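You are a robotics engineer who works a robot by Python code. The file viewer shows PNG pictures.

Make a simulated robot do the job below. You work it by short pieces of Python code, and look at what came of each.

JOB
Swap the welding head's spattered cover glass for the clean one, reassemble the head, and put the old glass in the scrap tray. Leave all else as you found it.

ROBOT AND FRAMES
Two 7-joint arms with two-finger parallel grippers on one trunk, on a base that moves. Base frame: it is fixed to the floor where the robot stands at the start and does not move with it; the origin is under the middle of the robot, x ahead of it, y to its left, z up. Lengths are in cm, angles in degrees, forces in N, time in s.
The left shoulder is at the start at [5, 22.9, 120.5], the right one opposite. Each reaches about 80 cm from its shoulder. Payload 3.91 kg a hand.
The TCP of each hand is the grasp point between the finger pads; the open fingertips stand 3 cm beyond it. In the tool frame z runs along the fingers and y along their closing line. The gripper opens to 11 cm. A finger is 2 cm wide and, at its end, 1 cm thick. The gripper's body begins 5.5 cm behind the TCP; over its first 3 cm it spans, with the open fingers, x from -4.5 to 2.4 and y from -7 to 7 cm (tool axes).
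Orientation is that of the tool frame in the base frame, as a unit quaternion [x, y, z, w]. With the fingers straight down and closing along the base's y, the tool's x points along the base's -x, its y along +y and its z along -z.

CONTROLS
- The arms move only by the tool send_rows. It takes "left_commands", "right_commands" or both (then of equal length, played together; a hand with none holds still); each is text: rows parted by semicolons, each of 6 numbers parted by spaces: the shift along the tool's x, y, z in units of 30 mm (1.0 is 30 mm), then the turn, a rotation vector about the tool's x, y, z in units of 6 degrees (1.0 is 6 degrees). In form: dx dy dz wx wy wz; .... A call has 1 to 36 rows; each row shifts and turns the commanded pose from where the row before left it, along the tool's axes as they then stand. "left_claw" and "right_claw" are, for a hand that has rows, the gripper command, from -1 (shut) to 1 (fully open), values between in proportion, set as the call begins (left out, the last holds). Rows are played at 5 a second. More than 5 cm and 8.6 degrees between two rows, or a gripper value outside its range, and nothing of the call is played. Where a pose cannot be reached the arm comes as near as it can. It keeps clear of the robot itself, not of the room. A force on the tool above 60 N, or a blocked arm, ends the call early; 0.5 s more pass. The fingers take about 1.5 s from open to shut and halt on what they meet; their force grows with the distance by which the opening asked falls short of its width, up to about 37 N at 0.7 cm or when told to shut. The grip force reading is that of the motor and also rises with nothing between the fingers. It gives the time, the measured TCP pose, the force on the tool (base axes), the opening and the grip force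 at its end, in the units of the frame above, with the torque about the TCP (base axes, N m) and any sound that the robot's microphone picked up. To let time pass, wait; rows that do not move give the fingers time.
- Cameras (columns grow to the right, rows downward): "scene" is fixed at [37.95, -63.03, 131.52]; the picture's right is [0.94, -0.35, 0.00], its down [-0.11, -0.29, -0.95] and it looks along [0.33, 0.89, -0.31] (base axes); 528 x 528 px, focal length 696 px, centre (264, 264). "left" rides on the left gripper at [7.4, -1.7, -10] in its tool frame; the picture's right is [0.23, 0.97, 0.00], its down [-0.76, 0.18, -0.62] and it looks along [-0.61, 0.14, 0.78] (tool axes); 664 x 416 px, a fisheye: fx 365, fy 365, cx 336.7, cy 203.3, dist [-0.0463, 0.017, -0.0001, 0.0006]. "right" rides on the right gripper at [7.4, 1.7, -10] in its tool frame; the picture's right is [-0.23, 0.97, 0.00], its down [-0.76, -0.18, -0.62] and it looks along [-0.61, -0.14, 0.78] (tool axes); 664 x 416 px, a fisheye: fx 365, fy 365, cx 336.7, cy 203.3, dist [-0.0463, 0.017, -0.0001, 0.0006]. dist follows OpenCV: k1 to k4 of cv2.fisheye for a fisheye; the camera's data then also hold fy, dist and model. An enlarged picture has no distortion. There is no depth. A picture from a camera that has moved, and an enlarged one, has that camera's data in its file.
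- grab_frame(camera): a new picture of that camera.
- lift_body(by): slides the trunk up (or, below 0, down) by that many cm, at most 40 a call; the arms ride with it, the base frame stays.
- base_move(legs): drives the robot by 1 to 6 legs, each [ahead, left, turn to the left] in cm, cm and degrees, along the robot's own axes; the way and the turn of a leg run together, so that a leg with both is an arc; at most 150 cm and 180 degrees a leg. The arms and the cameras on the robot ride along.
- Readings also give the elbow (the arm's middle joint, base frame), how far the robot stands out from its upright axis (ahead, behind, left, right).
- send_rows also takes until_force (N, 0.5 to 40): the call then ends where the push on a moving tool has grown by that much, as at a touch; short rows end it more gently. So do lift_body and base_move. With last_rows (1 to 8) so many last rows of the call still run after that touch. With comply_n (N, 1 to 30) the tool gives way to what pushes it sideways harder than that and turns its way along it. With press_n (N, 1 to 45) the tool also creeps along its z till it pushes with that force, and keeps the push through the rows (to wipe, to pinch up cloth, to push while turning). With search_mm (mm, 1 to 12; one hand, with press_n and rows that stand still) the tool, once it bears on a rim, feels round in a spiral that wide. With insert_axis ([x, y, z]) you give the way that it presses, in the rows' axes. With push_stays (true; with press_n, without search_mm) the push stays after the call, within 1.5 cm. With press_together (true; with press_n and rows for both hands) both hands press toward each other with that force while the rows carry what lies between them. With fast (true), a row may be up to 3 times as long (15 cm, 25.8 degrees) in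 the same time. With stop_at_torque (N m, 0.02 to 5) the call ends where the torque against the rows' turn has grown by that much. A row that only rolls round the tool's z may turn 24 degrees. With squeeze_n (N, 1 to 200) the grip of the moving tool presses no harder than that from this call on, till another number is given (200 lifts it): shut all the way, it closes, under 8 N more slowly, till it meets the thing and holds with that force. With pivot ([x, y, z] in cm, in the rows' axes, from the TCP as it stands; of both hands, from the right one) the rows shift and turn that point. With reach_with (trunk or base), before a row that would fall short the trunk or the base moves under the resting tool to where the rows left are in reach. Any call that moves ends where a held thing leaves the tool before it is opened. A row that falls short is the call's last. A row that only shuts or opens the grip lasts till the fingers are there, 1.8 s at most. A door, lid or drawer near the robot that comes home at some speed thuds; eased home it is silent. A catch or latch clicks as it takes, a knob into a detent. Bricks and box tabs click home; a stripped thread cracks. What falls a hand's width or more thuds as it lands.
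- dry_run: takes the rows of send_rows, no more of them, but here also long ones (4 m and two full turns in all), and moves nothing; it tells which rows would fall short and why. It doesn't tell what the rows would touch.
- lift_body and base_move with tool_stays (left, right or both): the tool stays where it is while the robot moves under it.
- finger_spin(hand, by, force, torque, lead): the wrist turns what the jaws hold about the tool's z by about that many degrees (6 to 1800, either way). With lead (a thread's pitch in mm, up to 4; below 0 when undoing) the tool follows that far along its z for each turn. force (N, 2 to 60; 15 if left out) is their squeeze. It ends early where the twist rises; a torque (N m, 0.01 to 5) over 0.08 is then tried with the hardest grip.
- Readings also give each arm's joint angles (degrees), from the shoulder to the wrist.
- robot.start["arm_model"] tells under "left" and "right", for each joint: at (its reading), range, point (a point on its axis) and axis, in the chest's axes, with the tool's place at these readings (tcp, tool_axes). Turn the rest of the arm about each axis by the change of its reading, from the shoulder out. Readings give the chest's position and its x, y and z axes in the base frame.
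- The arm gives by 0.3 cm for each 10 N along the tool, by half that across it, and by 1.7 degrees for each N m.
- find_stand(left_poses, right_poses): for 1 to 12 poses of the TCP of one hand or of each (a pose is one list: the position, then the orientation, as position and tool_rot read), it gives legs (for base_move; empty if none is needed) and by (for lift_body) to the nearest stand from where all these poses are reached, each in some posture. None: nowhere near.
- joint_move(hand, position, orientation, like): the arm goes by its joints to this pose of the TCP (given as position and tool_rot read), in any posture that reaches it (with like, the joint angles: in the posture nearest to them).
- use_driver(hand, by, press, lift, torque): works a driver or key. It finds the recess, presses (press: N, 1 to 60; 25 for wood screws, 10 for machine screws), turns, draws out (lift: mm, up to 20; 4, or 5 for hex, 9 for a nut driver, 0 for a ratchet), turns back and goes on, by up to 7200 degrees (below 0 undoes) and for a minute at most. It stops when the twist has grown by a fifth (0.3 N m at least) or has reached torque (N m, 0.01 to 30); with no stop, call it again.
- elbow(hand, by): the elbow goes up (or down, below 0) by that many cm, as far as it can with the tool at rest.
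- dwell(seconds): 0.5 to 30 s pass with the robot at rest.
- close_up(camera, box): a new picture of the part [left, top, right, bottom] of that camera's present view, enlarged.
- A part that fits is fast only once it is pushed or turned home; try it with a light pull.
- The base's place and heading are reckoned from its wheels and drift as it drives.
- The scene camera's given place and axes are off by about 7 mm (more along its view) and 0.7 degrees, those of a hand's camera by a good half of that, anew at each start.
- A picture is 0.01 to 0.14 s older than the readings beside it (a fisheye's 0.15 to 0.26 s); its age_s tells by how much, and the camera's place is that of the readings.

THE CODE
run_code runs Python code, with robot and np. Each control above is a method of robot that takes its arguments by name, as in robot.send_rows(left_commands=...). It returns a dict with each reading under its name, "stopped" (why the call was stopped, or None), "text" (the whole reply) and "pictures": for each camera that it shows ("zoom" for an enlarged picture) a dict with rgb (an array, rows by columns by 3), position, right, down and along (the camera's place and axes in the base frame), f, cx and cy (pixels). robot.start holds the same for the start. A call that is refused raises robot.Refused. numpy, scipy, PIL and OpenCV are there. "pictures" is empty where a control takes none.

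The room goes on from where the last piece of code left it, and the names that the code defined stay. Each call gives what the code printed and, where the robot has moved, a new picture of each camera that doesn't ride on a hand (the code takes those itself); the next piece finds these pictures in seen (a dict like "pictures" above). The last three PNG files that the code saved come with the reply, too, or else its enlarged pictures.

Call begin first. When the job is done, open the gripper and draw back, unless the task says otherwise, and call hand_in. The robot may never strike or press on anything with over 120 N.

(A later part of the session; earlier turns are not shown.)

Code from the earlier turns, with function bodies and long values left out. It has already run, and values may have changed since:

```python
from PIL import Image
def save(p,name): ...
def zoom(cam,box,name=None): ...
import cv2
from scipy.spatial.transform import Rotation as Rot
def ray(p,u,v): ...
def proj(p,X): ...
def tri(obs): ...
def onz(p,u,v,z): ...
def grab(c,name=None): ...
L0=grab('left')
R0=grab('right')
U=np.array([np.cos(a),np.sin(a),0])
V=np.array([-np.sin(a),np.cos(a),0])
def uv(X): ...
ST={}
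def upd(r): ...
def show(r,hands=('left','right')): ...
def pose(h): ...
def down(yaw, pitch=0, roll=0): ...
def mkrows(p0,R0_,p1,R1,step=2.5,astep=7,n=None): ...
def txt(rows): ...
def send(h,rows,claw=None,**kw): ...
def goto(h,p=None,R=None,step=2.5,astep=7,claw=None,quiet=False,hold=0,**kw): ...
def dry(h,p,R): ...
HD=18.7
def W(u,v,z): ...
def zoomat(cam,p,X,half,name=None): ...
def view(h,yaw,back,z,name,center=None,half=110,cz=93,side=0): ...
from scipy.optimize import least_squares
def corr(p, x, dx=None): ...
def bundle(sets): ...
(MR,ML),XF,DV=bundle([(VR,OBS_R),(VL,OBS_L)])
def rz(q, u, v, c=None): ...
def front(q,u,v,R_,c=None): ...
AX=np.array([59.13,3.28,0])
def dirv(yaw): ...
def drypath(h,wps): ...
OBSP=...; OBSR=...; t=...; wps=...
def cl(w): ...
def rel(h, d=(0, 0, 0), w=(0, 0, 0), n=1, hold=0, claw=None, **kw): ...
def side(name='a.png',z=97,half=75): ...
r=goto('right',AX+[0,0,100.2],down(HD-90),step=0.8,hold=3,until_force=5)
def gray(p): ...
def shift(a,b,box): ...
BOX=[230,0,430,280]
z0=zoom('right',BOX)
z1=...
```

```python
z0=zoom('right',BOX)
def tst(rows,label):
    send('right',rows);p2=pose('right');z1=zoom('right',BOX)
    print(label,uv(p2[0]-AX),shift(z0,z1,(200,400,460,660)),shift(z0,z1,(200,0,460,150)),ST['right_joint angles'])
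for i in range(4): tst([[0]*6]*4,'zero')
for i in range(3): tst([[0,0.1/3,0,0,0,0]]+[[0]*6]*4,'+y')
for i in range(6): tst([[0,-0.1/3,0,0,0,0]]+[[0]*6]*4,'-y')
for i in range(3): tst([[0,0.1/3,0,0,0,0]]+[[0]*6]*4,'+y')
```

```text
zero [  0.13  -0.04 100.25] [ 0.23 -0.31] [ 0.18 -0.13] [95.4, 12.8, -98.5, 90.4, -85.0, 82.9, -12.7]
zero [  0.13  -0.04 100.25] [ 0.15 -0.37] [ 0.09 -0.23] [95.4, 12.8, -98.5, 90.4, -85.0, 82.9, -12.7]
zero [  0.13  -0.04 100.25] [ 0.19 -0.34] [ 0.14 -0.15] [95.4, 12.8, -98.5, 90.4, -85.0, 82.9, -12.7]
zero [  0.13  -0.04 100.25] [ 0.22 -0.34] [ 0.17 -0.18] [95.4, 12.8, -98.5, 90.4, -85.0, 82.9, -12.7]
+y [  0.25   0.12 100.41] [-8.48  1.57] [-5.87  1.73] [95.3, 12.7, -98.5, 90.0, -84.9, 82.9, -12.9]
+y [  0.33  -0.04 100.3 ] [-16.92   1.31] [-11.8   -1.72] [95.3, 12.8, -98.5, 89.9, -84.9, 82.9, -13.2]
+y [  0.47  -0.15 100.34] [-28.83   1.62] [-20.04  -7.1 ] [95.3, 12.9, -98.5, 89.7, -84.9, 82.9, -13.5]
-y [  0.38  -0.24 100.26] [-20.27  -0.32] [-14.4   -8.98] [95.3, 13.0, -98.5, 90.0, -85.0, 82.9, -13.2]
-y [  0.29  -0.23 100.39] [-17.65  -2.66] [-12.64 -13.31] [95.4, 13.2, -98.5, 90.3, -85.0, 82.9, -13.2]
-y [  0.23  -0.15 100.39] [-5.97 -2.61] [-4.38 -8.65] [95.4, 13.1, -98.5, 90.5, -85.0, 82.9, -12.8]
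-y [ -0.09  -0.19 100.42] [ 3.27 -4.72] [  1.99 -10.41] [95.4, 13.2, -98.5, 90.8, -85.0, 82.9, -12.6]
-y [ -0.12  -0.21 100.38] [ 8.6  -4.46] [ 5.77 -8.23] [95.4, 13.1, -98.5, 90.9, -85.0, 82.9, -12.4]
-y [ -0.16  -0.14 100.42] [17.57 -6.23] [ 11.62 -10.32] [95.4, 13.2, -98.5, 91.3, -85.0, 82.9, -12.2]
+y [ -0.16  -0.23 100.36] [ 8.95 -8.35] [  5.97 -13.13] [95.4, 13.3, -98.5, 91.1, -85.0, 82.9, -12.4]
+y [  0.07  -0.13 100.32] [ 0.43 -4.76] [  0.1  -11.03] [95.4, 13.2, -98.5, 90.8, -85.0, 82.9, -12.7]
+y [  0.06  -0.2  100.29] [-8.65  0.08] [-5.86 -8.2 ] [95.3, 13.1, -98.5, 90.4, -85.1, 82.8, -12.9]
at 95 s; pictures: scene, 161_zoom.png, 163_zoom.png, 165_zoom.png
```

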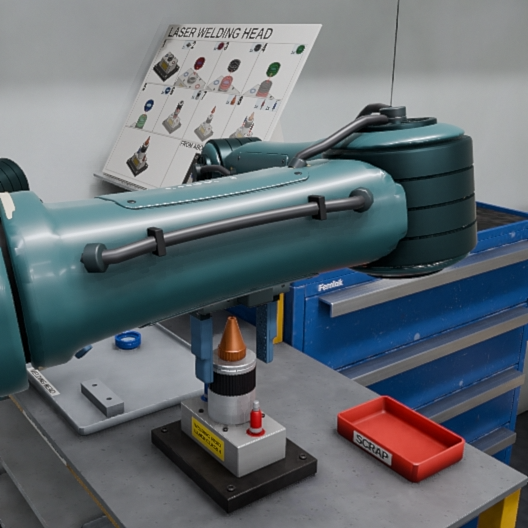

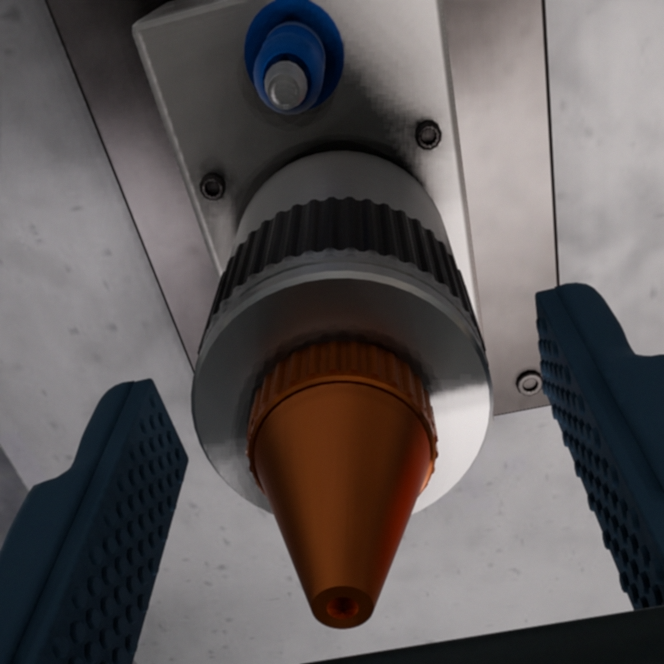

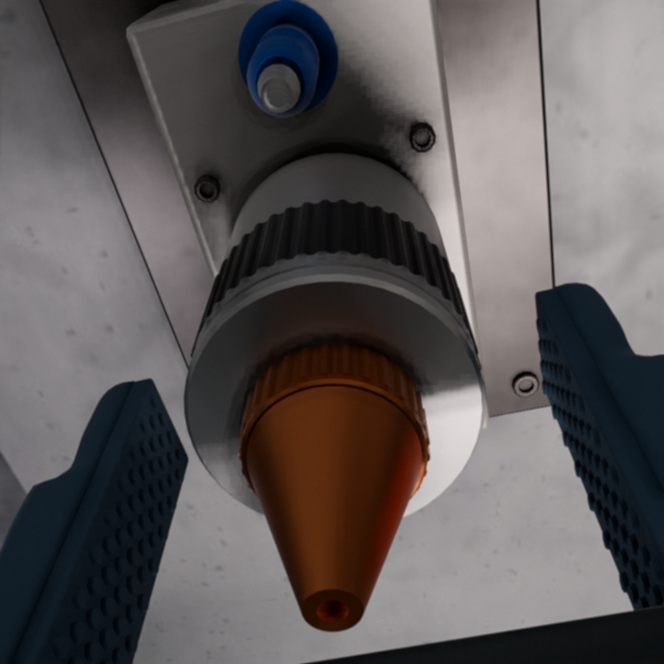

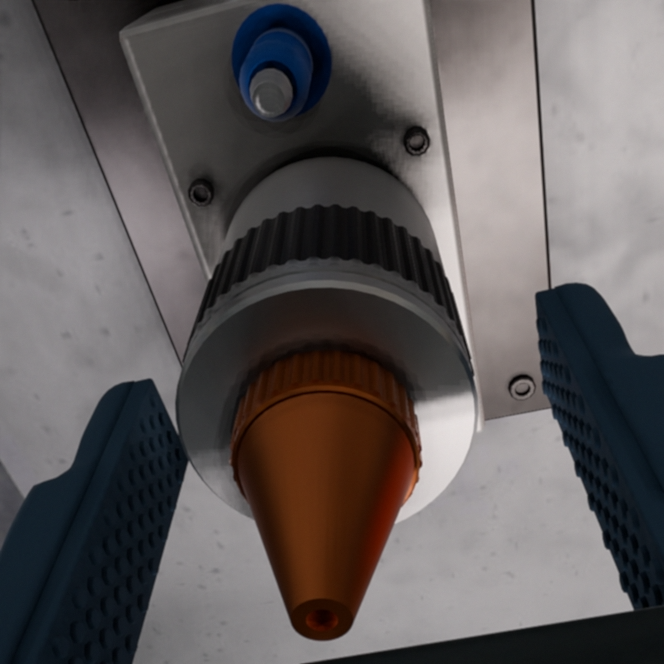

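```python
def mf(h='right',s=0.6):
    r=upd(robot.dwell(seconds=s));
    F=np.array(r.get(h+'_mean force',r[h+'_contact_force']));R=pose(h)[1]
    print('  pos',pose(h)[0],'Fbase',F,'Ftool',R.inv().apply(F),'Ttool',R.inv().apply(r[h+'_wrist_torque']),'open',r[h+'_opening'],'gf',r[h+'_grasp_force'],'J7',r[h+'_joint angles'][6])
    return F
r=rel('right',0.15*V-0.05*U+[0,0,-1.05],n=2,hold=2,until_force=4);show(r,['right'])
mf()
Za=zoom('right',[200,0,460,300],'b.png')
r=send('right',[[0]*6]*8,claw=-1,squeeze_n=10);show(r,['right'])
mf()
Zb=zoom('right',[200,0,460,300],'c.png')
zp=side()
```

```text
t 95.5 stopped: None
  right [59.27, 3.25, 99.21] q [0.585, 0.811, 0.0, 0.003] F [0.3, 0.5, -0.2] T [-0.01, -0.02, 0.01] open 6.98 gf 0.0 J [94.3, 12.8, -99.2, 90.3, -86.0, 81.9, -12.7]
  pos [59.25  3.26 99.21] Fbase [-0.05  0.04  0.25] Ftool [ 0.05 -0.03 -0.25] Ttool [ 0.01 -0.01  0.01] open 6.98 gf 0.1 J7 -12.7
t 99.3 stopped: None
  right [58.94, 3.25, 99.14] q [0.583, 0.813, -0.003, 0.0] F [-5.5, -1.3, -0.1] T [0.02, -0.03, 0.04] open 5.21 gf 6.0 J [94.2, 12.8, -99.2, 90.5, -85.8, 82.0, -12.8]
  pos [58.94  3.25 99.14] Fbase [-5.99 -2.08  0.36] Ftool [-0.05 -6.34 -0.33] Ttool [-0.03  0.01  0.02] open 5.21 gf 6.4 J7 -12.8
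at 100 s; pictures: scene, b.png, c.png, a.png
```

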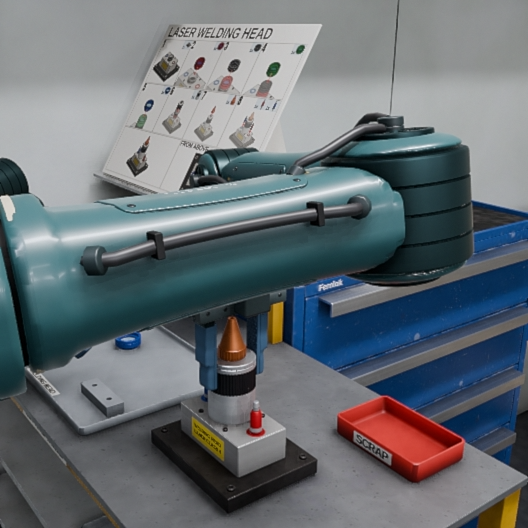

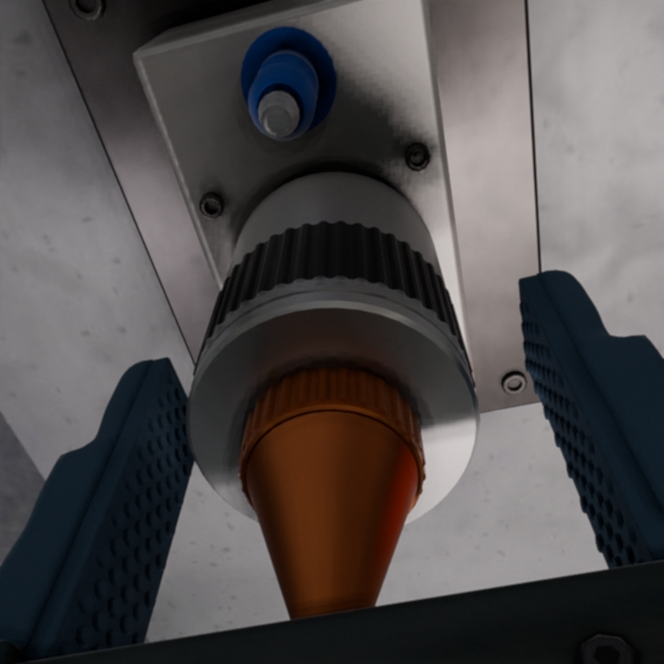

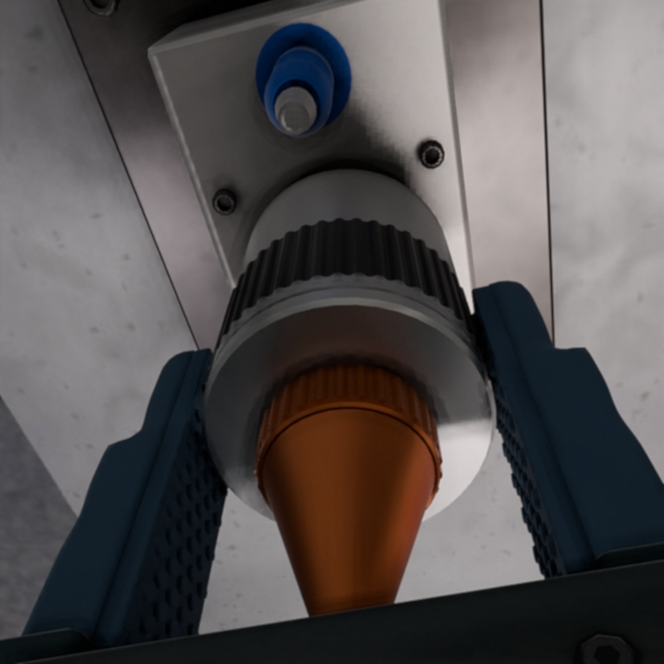

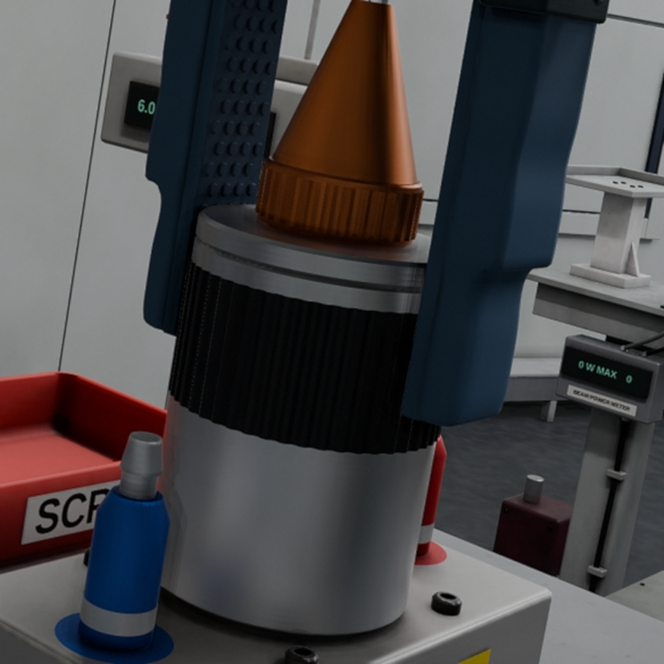

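```python
r=send('right',[[0,-0.2/3,0,0,0,0]]+[[0]*6]*2);mf()
Zc=zoom('right',[200,0,460,300],'c.png');print(shift(Zb,Zc,(250,380,450,590)))
```

```text
pos [58.94  3.25 99.14] Fbase [-2.58 -2.03  0.42] Ftool [-1.1  -3.1  -0.41] Ttool [ 0.03 -0.01 -0.03] open 5.21 gf 6.0 J7 -12.7
[ 0.13 -0.01]
at 101 s; pictures: scene, c.png
```

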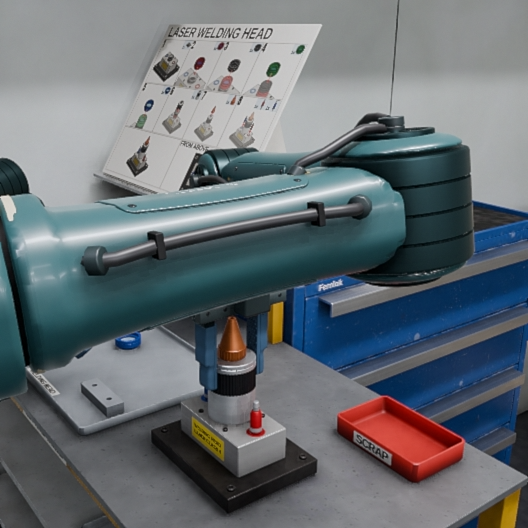

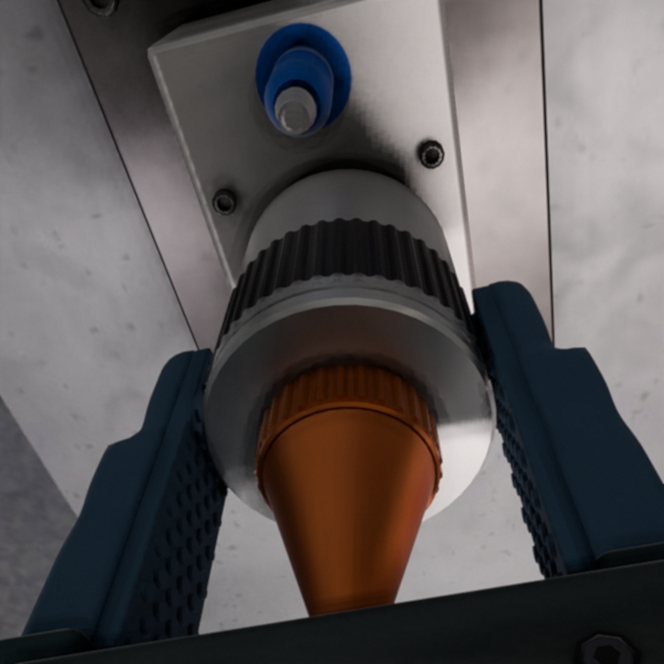

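```python
CAMT={'left':dict(position=[7.4,-1.7,-10],right=[0.23,0.97,0],down=[-0.76,0.18,-0.62],along=[-0.61,0.14,0.78]),
      'right':dict(position=[7.4,1.7,-10],right=[-0.23,0.97,0],down=[-0.76,-0.18,-0.62],along=[-0.61,-0.14,0.78])}
# precise nominal mounts from the start readings
for h,p in [('left',L0),('right',R0)]:
    P0=np.array(robot.start[h+'_position']);Rr=Rot.from_quat(robot.start[h+'_tool_rot'])
    print(h,Rr.inv().apply(p['position']-P0),*[np.round(Rr.inv().apply(p[k]),4).tolist() for k in['right','down','along']])
def intool(h,zp):
    P0,Rr=pose(h);q=dict(zp)
    q['position']=Rr.inv().apply(np.array(zp['position'])-P0)
    for k in['right','down','along']:q[k]=Rr.inv().apply(zp[k])
    return q
qt=intool('right',Zc);print(qt['position'],[np.round(qt[k],4).tolist() for k in['right','down','along']])
MM={'right':MR,'left':ML}
def pnp(h,zp,obs,XF_=None):
    XF_=XF if XF_ is None else XF_
    P0,Rr=pose(h);q0=corr(zp,MM[h])
    def mk(x):
        q=dict(q0);dR=Rot.from_rotvec(x[3:])
        q['position']=P0+x[:3]+dR.apply(q0['position']-P0)
        for k in['right','down','along']:q[k]=dR.apply(q0[k])
        return q
    def res(x):
        q=mk(x);return np.concatenate([x[:3]/0.2,x[3:]/np.radians(0.3)]+[(proj(q,XF_[n])[0]-w)/1.0 for n,w in obs.items()])
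    s=least_squares(res,np.zeros(6));print('pnp',s.x[:3],np.degrees(s.x[3:]),'res',s.fun[6:])
    return P0+s.x[:3],Rot.from_rotvec(s.x[3:])*Rr,mk(s.x)
AXm=np.array([*XF['tip'][:2],0])
Pt,Rt,q=pnp('right',Zc,{'B2':(224,202),'B3':(431,154),'blue':(293,116),'P2':(101,2)})
print(Pt,'axis in tool',Rt.inv().apply(AXm+[0,0,97.5]-Pt))
def circ(c,r,z,n=90):
    t=np.linspace(0,2*np.pi,n);return np.stack([c[0]+r*np.cos(t),c[1]+r*np.sin(t),np.full(n,z)],1)
def overlay(q,curves,name,col=(0,255,0)):
    im=q['rgb'].copy()
    for C in curves:
        for u,v in proj(q,C): cv2.circle(im,(int(round(u)),int(round(v))),1,col,-1)
    Image.fromarray(im).save(name)
overlay(q,[circ(AXm,2.6,92.0),circ(AXm,2.6,98.9),circ(AXm,1.5,100.2)],'a.png')
```

```text
left [ 7.26 -1.63 -9.93] [0.2278, 0.9737, -0.0] [-0.7638, 0.1787, -0.6203] [-0.604, 0.1413, 0.7843]
right [ 7.45  1.9  -9.95] [-0.2288, 0.9734, -0.001] [-0.7597, -0.1791, -0.6252] [-0.6089, -0.1424, 0.7805]
[  7.38   1.85 -10.03] [[-0.227, 0.974, -0.0009], [-0.7606, -0.1778, -0.6245], [-0.6083, -0.141, 0.7811]]
pnp [ 0.03 -0.04  0.09] [ 0.65 -0.06 -0.23] res [ 1.4   0.49 -0.58 -0.18 -0.46  0.75 -0.17 -1.31]
[58.97  3.21 99.23] axis in tool [0.   0.2  1.73]
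at 101 s; pictures: a.png
```

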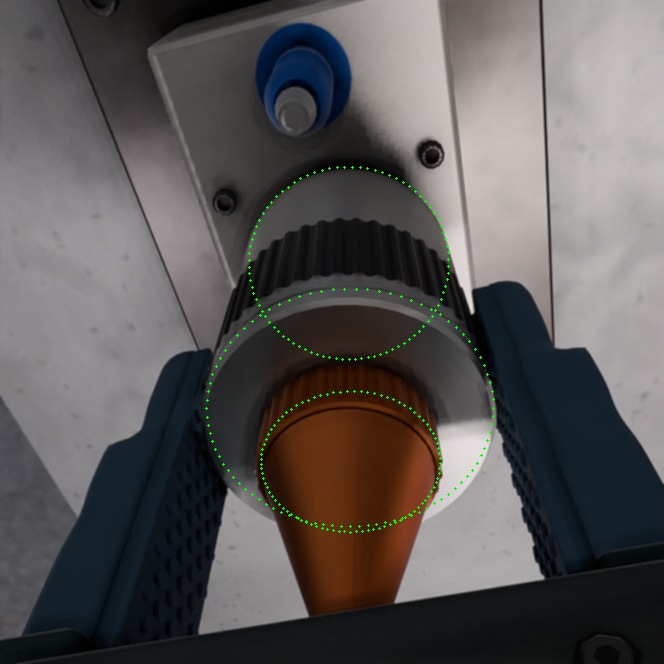

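```python
r=send('right',[[0,-0.13/3,0,0,0,0]]+[[0]*6]*2);mf()
r=send('right',[[0]*6]*4,claw=cl(6.6));mf()
Zd=zoom('right',[200,0,460,300]);print(shift(Zb,Zd,(250,380,450,590)))
r=send('right',[[0,0,-1/3,0,0,0]]+[[0,0,0,0,0,1.25]]*12+[[0]*6]*2+[[0,0,0.5/3,0,0,0]]*2+[[0]*6]*2,until_force=5);show(r,['right']);mf()
Ze=zoom('right',[200,0,460,300],'a.png');print(shift(Zb,Ze,(250,380,450,590)))
r=send('right',[[0]*6]*8,claw=-1,squeeze_n=10);mf()
Zf=zoom('right',[200,0,460,300],'b.png');print(shift(Zb,Zf,(250,380,450,590)))
```

```text
pos [58.93  3.25 99.14] Fbase [-0.12 -0.07  0.2 ] Ftool [-0.03 -0.14 -0.2 ] Ttool [ 0.01 -0.02 -0.03] open 5.21 gf 6.4 J7 -12.5
  pos [58.93  3.25 99.14] Fbase [-0.04  0.06  0.14] Ftool [ 0.07 -0.02 -0.14] Ttool [-0.01  0.02  0.  ] open 6.62 gf 0.1 J7 -12.5
[0.68 0.1 ]
t 108.5 stopped: None
  right [58.9, 3.39, 99.27] q [0.987, 0.163, -0.001, 0.003] F [-0.3, -0.3, -1.3] T [-0.04, -0.01, 0.04] open 6.62 gf 0.0 J [97.6, 12.0, -102.4, 90.5, -82.5, 79.6, 77.1]
  pos [58.9   3.37 99.27] Fbase [-0.25 -0.42 -0.19] Ftool [-0.37  0.32  0.19] Ttool [ 0.02 -0.03  0.03] open 6.62 gf 0.1 J7 77.1
None
  pos [58.98  3.32 99.22] Fbase [ 1.19 -3.67  0.58] Ftool [-0.04  3.86 -0.55] Ttool [ 0.03 -0.01 -0.  ] open 5.19 gf 10.7 J7 77.2
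[5.82 3.08]
at 113 s; pictures: scene, a.png, b.png
```

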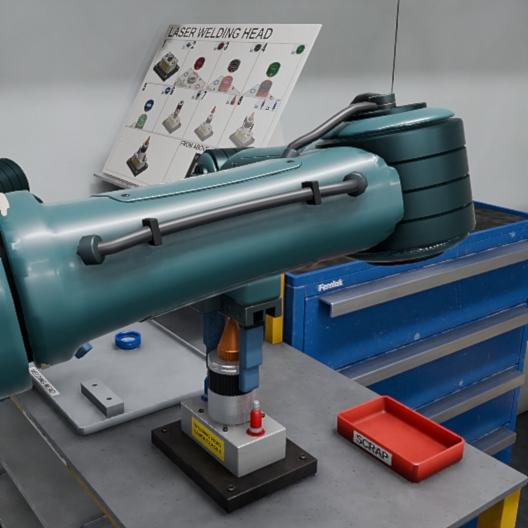

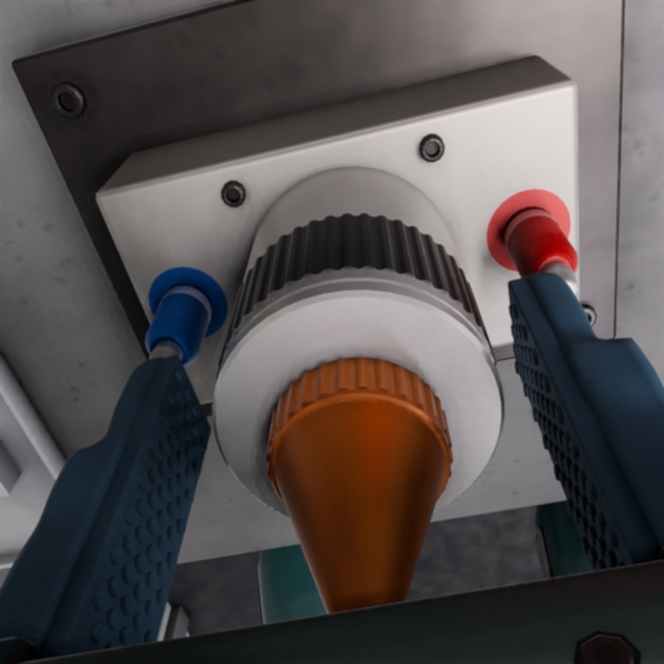

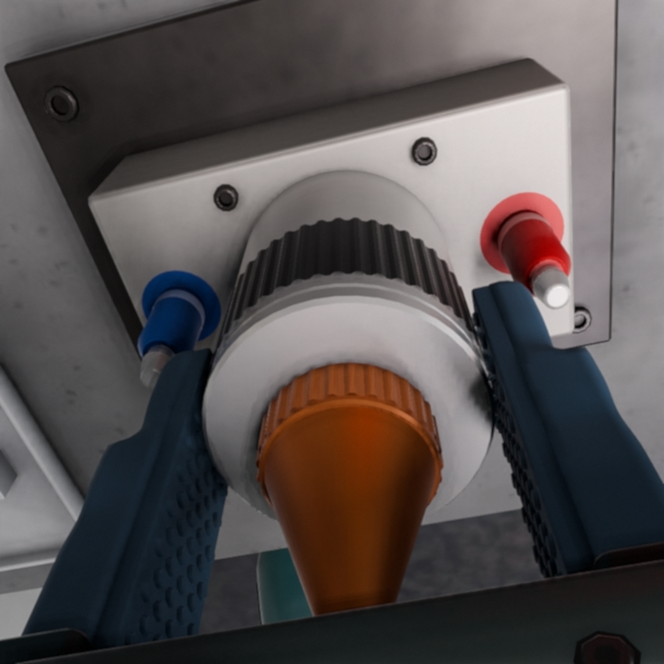

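```python
def relieve(h,fz=None,tol=1.2,it=3):
    for i in range(it):
        F=mf(h);R=pose(h)[1]
        e=F.copy(); e[2]=0 if fz is None else F[2]-fz
        if np.linalg.norm(e)<tol:return F
        d=e/np.array([30,30,40.])
        rel(h,d,hold=1)
    return mf(h)
relieve('right')
r=send('right',[[0]*6]*4,claw=cl(6.4))
r=send('right',[[0,0,-0.8/3,0,0,0]]+[[0,0,0,0,0,1.3]]*10+[[0]*6]*2+[[0,0,0.4/3,0,0,0]]*2+[[0]*6]*2,until_force=5);show(r,['right']);mf()
Ze=zoom('right',[200,0,460,300],'a.png')
r=send('right',[[0]*6]*8,claw=-1,squeeze_n=10);relieve('right')
Zf=zoom('right',[200,0,460,300],'b.png')
r=send('right',[[0]*6]*6,claw=-1,squeeze_n=200);relieve('right',fz=0)
show(ST,['right'])
G0=pose('right');Zg=zoom('right',[200,0,460,300],'c.png')
```

```text
pos [58.98  3.32 99.22] Fbase [ 0.97 -3.29  0.33] Ftool [-0.13  3.43 -0.3 ] Ttool [ 0.04 -0.04  0.02] open 5.19 gf 10.4 J7 77.2
  pos [58.98  3.32 99.21] Fbase [ 0.27 -0.46 -0.04] Ftool [0.11 0.52 0.04] Ttool [ 0.06 -0.01  0.01] open 5.19 gf 10.5 J7 77.1
t 119.3 stopped: None
  right [59.07, 3.11, 99.36] q [0.869, -0.495, 0.002, 0.001] F [0.1, 0.2, 0.1] T [0.01, 0.04, -0.02] open 6.39 gf 0.0 J [99.4, 11.9, -105.8, 90.8, -80.8, 76.5, 154.7]
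  pos [59.05  3.12 99.36] Fbase [ 0.16 -0.06  0.23] Ftool [ 0.13 -0.11 -0.23] Ttool [0.02 0.01 0.03] open 6.39 gf 0.1 J7 154.8
  pos [59.08  3.07 99.37] Fbase [-1.27 -0.61  0.31] Ftool [-0.12  1.4  -0.31] Ttool [ 0.04 -0.    0.02] open 5.12 gf 7.9 J7 154.8
  pos [59.08  3.07 99.37] Fbase [-0.41 -0.79  2.55] Ftool [ 0.48  0.75 -2.55] Ttool [-0.04 -0.    0.02] open 5.12 gf 8.4 J7 154.8
  pos [59.07  3.07 99.37] Fbase [-0.16  0.12  2.56] Ftool [-0.18  0.07 -2.56] Ttool [-0.03 -0.01 -0.  ] open 5.1 gf 35.9 J7 154.8
  pos [59.07  3.07 99.37] Fbase [ 0.73  2.78 -0.21] Ftool [-2.02 -2.05  0.21] Ttool [-0.02  0.02  0.03] open 5.1 gf 35.7 J7 154.9
  pos [59.07  3.07 99.37] Fbase [0.1  0.43 0.32] Ftool [-0.32 -0.31 -0.32] Ttool [-0.03  0.02 -0.  ] open 5.1 gf 36.0 J7 154.9
t 128.5 stopped: None
  right [59.07, 3.07, 99.37] q [0.869, -0.495, 0.001, 0.001] F [-0.2, 0.1, -0.2] T [-0.03, 0.02, 0.0] open 5.1 gf 36.0 J [99.4, 11.9, -105.7, 90.9, -80.8, 76.5, 154.9]
at 129 s; pictures: scene, a.png, b.png, c.png
```

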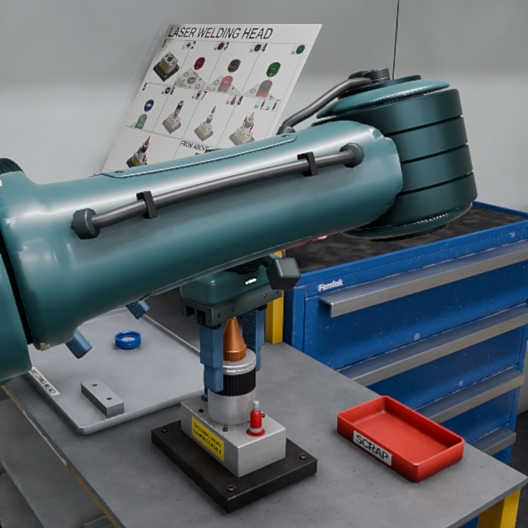

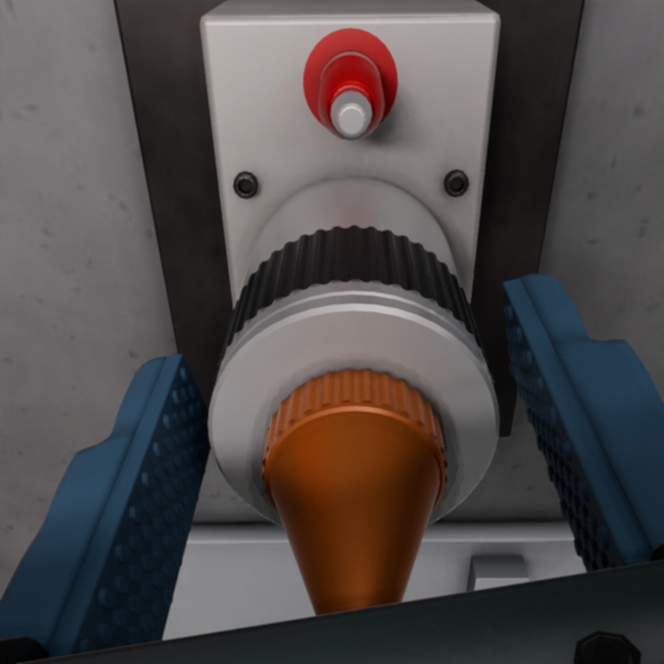

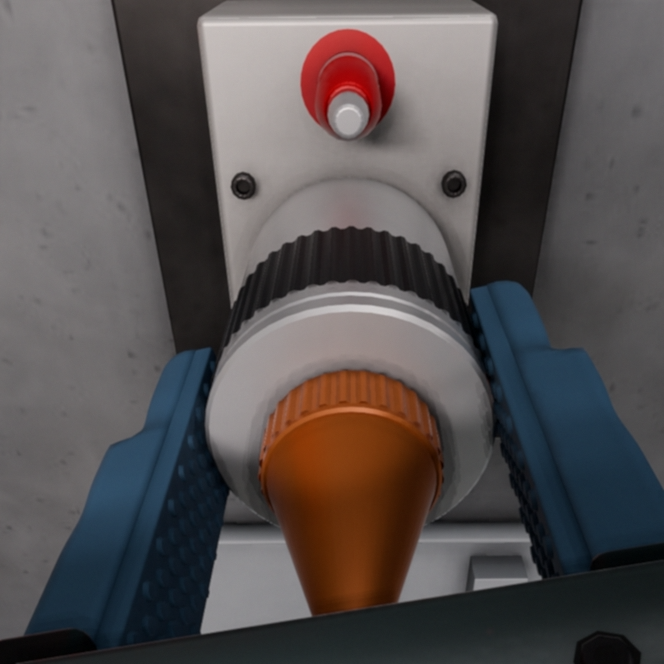

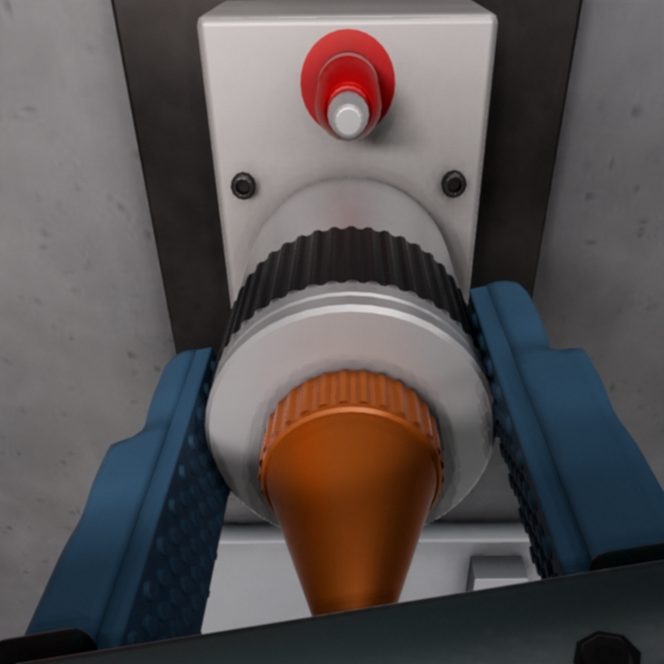

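```python
r=send('right',[[0]*6]*4,claw=cl(6.2))
r=send('right',[[-0.22/3,0,0.1/3,0,0,0]]+[[0]*6]*2);mf()
r=send('right',[[0]*6]*7,claw=-1,squeeze_n=10);relieve('right')
r=send('right',[[0]*6]*6,claw=-1,squeeze_n=200);relieve('right',fz=0)
show(ST,['right'])
G0=pose('right');Zg=zoom('right',[200,0,460,300],'c.png')
```

```text
pos [58.97  3.39 99.32] Fbase [0.39 0.14 0.33] Ftool [ 0.08 -0.41 -0.33] Ttool [0. 0. 0.] open 6.18 gf 0.1 J7 155.2
  pos [59.01  3.41 99.32] Fbase [ 0.73  3.07 -0.04] Ftool [-2.27 -2.19  0.04] Ttool [-0.01  0.03 -0.03] open 5.15 gf 11.1 J7 155.2
  pos [59.01  3.41 99.32] Fbase [ 2.49 -0.26  0.55] Ftool [ 1.5  -2.01 -0.54] Ttool [-0.01  0.   -0.01] open 5.15 gf 10.8 J7 155.2
  pos [59.01  3.41 99.32] Fbase [-0.4  -2.69  0.54] Ftool [ 2.11  1.72 -0.54] Ttool [ 0.07 -0.02  0.05] open 5.15 gf 10.9 J7 155.2
  pos [59.01  3.41 99.32] Fbase [ 0.62 -0.39 -0.11] Ftool [ 0.65 -0.33  0.11] Ttool [0.01 0.03 0.04] open 5.15 gf 10.8 J7 155.2
  pos [59.01  3.41 99.32] Fbase [ 0.07 -0.12  0.03] Ftool [ 0.14  0.   -0.03] Ttool [ 0.01  0.01 -0.02] open 5.09 gf 36.2 J7 155.2
t 139.4 stopped: None
  right [59.01, 3.41, 99.32] q [0.869, -0.495, 0.002, 0.0] F [-0.6, -0.6, 0.5] T [0.0, -0.01, 0.02] open 5.09 gf 36.2 J [99.3, 11.4, -105.7, 90.6, -80.8, 76.5, 155.2]
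at 139 s; pictures: scene, c.png
```

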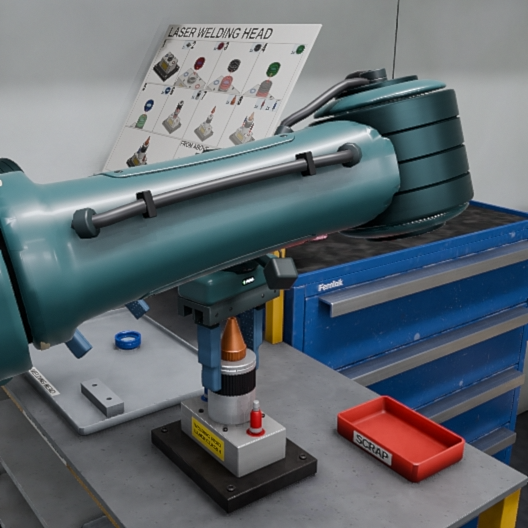

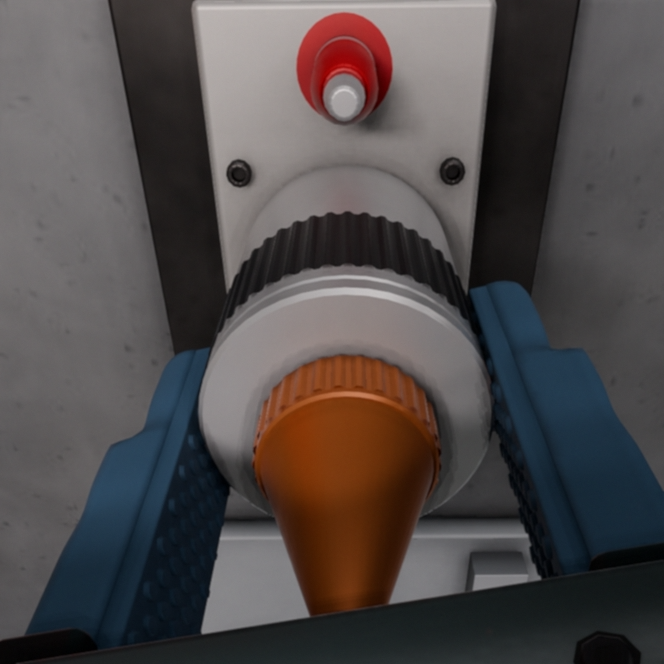

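```python
Zs0=side('s.png',z=94,half=45)
def turn(h,deg,dz=0,per=5,hold=1,**kw):
    n=int(np.ceil(abs(deg)/per))
    r=send(h,[[0,0,dz/3/n,0,0,deg/6/n]]*n+[[0]*6]*hold,**kw)
    if r['stopped']:print('STOP',r['stopped'])
    for l in r['text'].split('\n'):
        if 'sound' in l or 'heard' in l or 'micro' in l: print(l)
    return r
for d in [-3,-3,-6,-18]:
    turn('right',d,per=3);mf()
zp=side('a.png',z=94,half=45);Zh=zoom('right',[200,0,460,300],'b.png')
```

```text
pos [59.    3.41 99.32] Fbase [-0.54 -0.03  0.32] Ftool [-0.27  0.47 -0.32] Ttool [-0.02 -0.    0.38] open 5.09 gf 36.3 J7 152.9
  pos [59.    3.4  99.32] Fbase [-0.53 -0.25  0.09] Ftool [-0.11  0.58 -0.09] Ttool [0.02 0.   0.35] open 5.09 gf 35.9 J7 149.9
  pos [58.98  3.39 99.33] Fbase [ 0.15 -0.39  2.51] Ftool [ 0.4   0.15 -2.51] Ttool [-0.04 -0.03  0.33] open 5.09 gf 36.7 J7 143.5
  pos [58.95  3.36 99.33] Fbase [-0.65 -2.8   3.05] Ftool [ 0.83  2.76 -3.04] Ttool [0.04 0.01 0.06] open 5.09 gf 36.3 J7 125.6
at 145 s; pictures: scene, s.png, a.png, b.png
```

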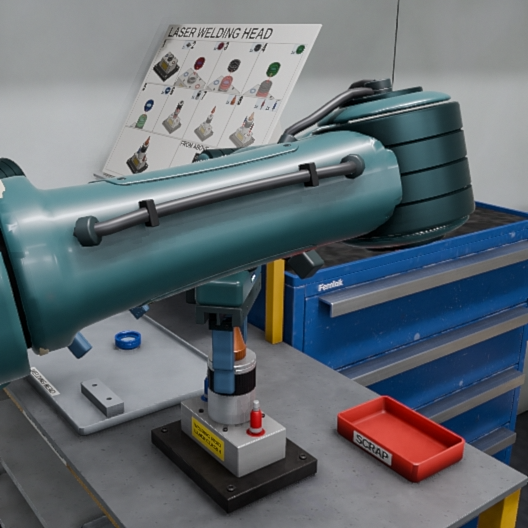

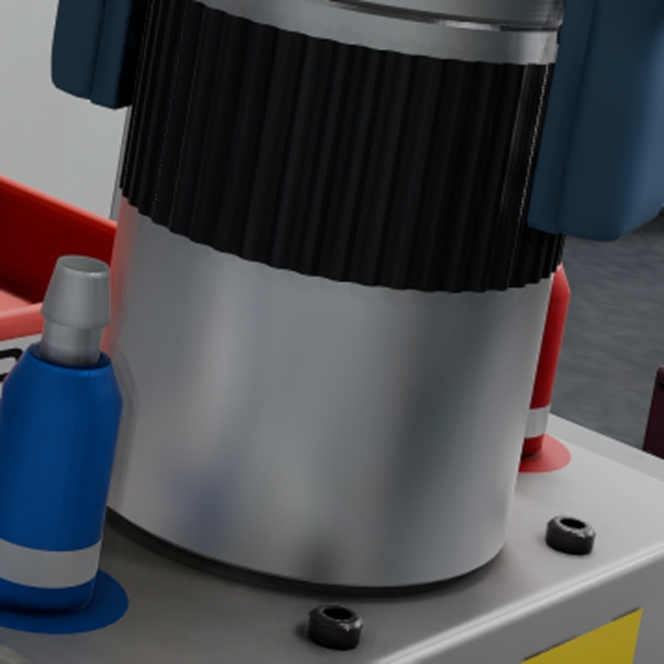

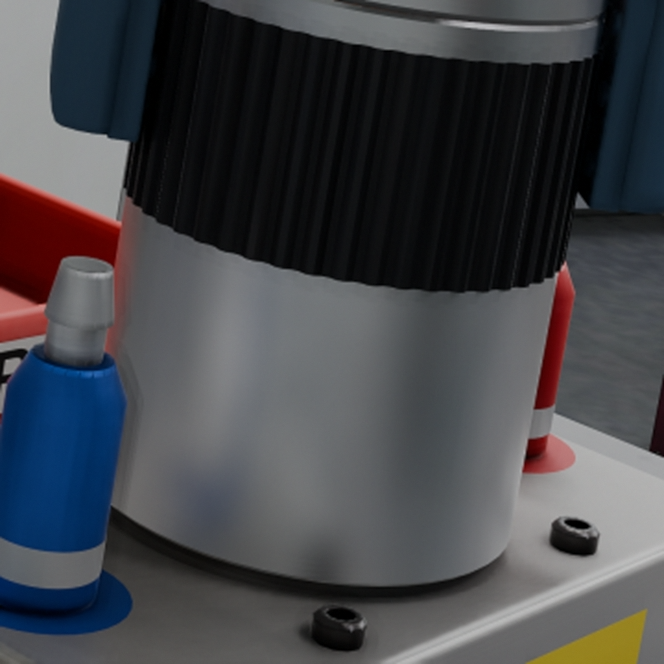

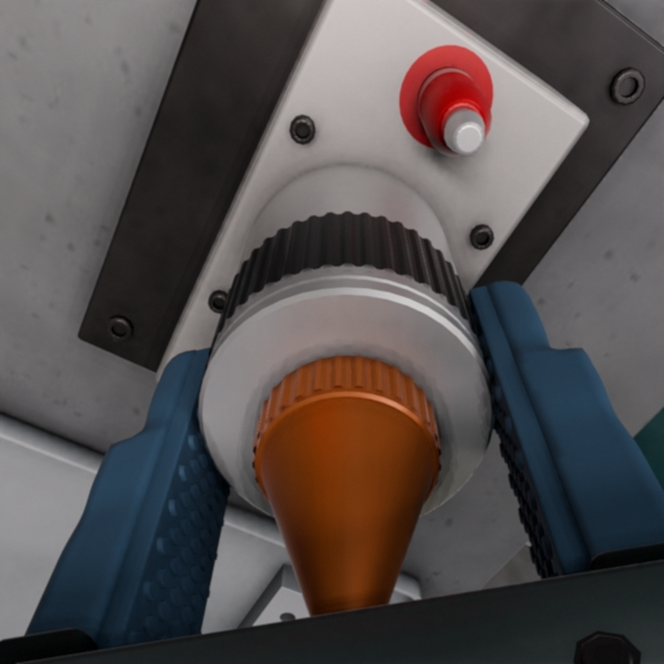

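```python
TOT=-30
def step_un(deg,fz=-4):
    global TOT
    F=np.array(ST.get('right_mean force'));
    e=F.copy();e[2]=F[2]-fz
    d=np.clip(e/np.array([40,40,45.]),-0.15,0.15)
    R=pose('right')[1];dt=R.inv().apply(d)/3
    n=int(np.ceil(abs(deg)/7.5))
    rows=[[*dt,0,0,0]]+[[0,0,-0.15*abs(deg)/360/3/n,0,0,deg/6/n]]*n
    r=send('right',rows);TOT+=deg
    if r['stopped']:print('STOP',r['stopped'])
    print(TOT,end='');return mf()
for i in range(9):
    F=step_un(-30)
    if np.linalg.norm(F)>15 or pose('right')[0][2]>99.8:break
zp=side('a.png',z=94,half=45);Zh=zoom('right',[200,0,460,300],'b.png')
```

```text
-60  pos [58.86  3.21 99.32] Fbase [-0.61 -0.2  -0.18] Ftool [-0.61  0.19  0.18] Ttool [-0.01  0.02 -0.04] open 5.09 gf 36.1 J7 95.8
-90  pos [58.93  3.19 99.25] Fbase [-1.53 -4.32 -3.65] Ftool [-3.48  2.94  3.68] Ttool [0.06 0.01 0.05] open 5.09 gf 36.8 J7 65.7
-120  pos [58.91  3.07 99.31] Fbase [ 2.64 -0.67 -1.9 ] Ftool [0.71 2.63 1.9 ] Ttool [-0.03  0.01  0.06] open 5.09 gf 36.2 J7 35.5
-150  pos [59.09  3.07 99.44] Fbase [ 2.49 -1.63 -4.97] Ftool [-1.64  2.46  4.98] Ttool [0.   0.01 0.03] open 5.13 gf 36.1 J7 5.8
-180  pos [59.02  3.09 99.32] Fbase [ 2.83 -1.56 -2.57] Ftool [-2.77  1.65  2.58] Ttool [ 0.   -0.    0.04] open 5.11 gf 36.3 J7 -24.2
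-210  pos [59.07  3.12 99.26] Fbase [ 2.09 -0.97 -4.86] Ftool [-2.27  0.16  4.87] Ttool [-0.01 -0.02  0.03] open 5.11 gf 36.2 J7 -54.4
-240  pos [59.13  3.18 99.37] Fbase [ 1.31  4.26 -6.  ] Ftool [-1.37  4.23  6.01] Ttool [-0.17 -0.08  0.02] open 5.11 gf 35.6 J7 -84.7
-270  pos [59.15  3.32 99.44] Fbase [-0.84  3.88 -3.5 ] Ftool [-1.28  3.76  3.5 ] Ttool [ 0.03 -0.02  0.01] open 5.11 gf 36.7 J7 -114.8
-300  pos [59.1   3.37 99.45] Fbase [-2.97  1.73 -2.87] Ftool [-0.08  3.43  2.87] Ttool [-0.    0.01  0.05] open 5.11 gf 35.6 J7 -144.9
at 162 s; pictures: scene, a.png, b.png
```

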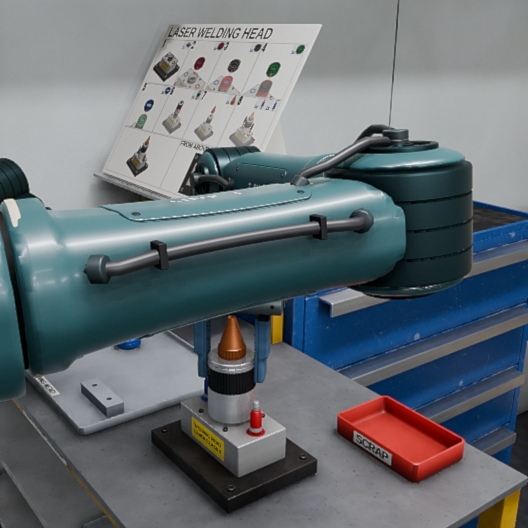

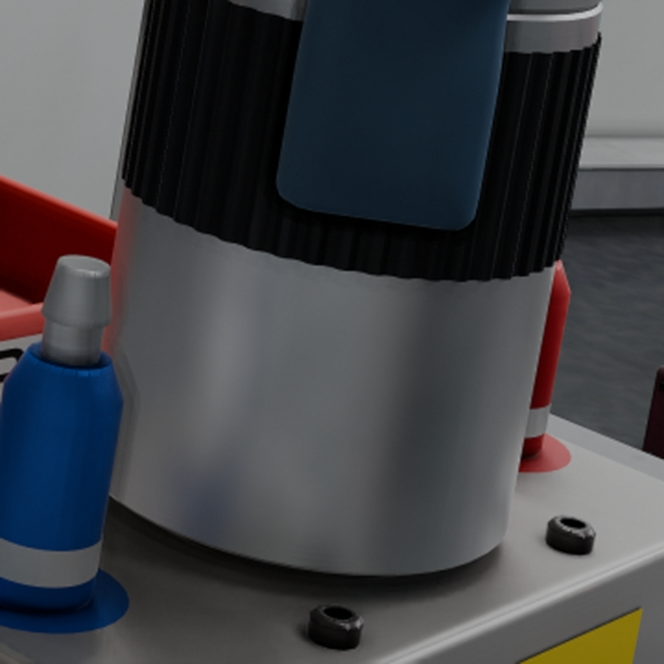

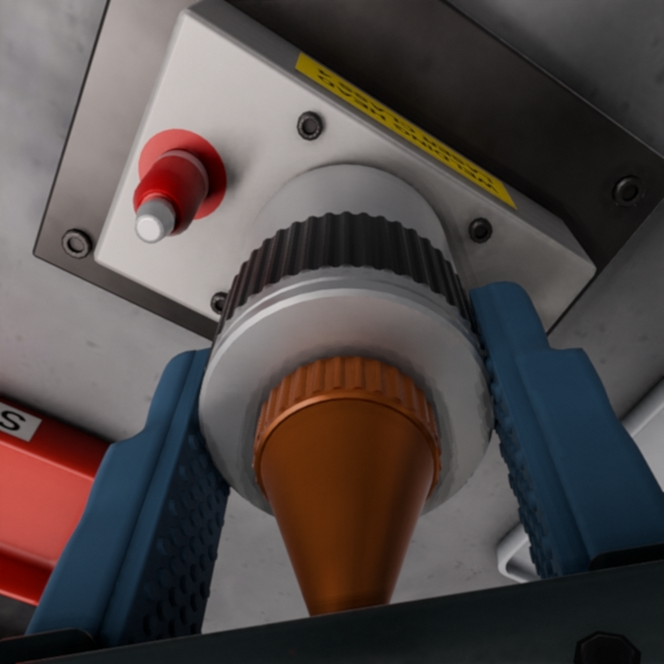

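```python
relieve('right',fz=-3,it=1)
rel('right',[0,0,0.12],hold=1);mf()
rel('right',[0,0,0.1],hold=1);mf()
```

```text
pos [59.1   3.37 99.45] Fbase [-2.99  1.32 -3.  ] Ftool [0.29 3.25 3.  ] Ttool [ 0.04 -0.01  0.04] open 5.11 gf 35.4 J7 -144.9
  pos [59.1   3.37 99.45] Fbase [-1.09 -0.05 -2.77] Ftool [0.58 0.93 2.77] Ttool [ 0.01 -0.02 -0.02] open 5.11 gf 35.6 J7 -144.7
  pos [59.1   3.37 99.45] Fbase [-0.91  0.03 -5.39] Ftool [0.42 0.81 5.39] Ttool [-0.   -0.02 -0.03] open 5.11 gf 36.0 J7 -144.7
  pos [59.1   3.37 99.45] Fbase [-1.17  0.05 -8.79] Ftool [0.53 1.05 8.79] Ttool [ 0.04 -0.02 -0.02] open 5.11 gf 36.3 J7 -144.6
at 166 s; pictures: scene
```

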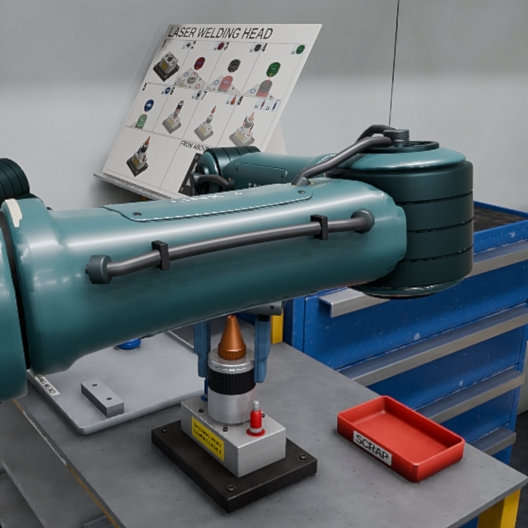

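```python
def rewind(deg,dx=0):
    send('right',[[0]*6]*4,claw=cl(6.4))
    n=int(np.ceil(abs(deg)/15))
    r=send('right',[[dx/3,0,-0.6/3,0,0,0]]+[[0,0,0,0,0,deg/6/n]]*n+[[0]*6]*2+[[0,0,0.3/3,0,0,0]]*2+[[0]*6]*2)
    if r['stopped']:print('STOP',r['stopped'])
    mf()
def arc_top(z):
    # row of the knurl's upper (image) edge near the middle column
    g=cv2.GaussianBlur(gray(z),(0,0),1.5)
    col=g[185:250,335:365].mean(1);d=np.diff(col);return 185+np.argmin(d)+0.5
relieve('right',fz=0)
print(arc_top(Zb),arc_top(Zg),arc_top(Zh))
rewind(300,0.14)
Ze=zoom('right',[200,0,460,300],'a.png');print(arc_top(Ze))
```

```text
pos [59.1   3.37 99.45] Fbase [-1.34 -0.55 -8.89] Ftool [1.13 0.9  8.89] Ttool [ 0.04 -0.05  0.  ] open 5.11 gf 36.1 J7 -144.6
  pos [59.1   3.37 99.45] Fbase [ 1.41 -1.54 -3.61] Ftool [ 0.66 -1.98  3.61] Ttool [ 0.01  0.05 -0.03] open 5.11 gf 35.7 J7 -144.6
  pos [59.1   3.37 99.45] Fbase [ 0.08 -0.81 -0.19] Ftool [ 0.67 -0.47  0.19] Ttool [ 0.03  0.01 -0.02] open 5.11 gf 35.8 J7 -144.6
218.5 212.5 212.5
  pos [59.05  3.3  99.43] Fbase [-0.15  0.05  0.27] Ftool [-0.12  0.1  -0.27] Ttool [-0.01  0.   -0.03] open 6.38 gf 0.1 J7 154.8
224.5
at 176 s; pictures: scene, a.png
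```

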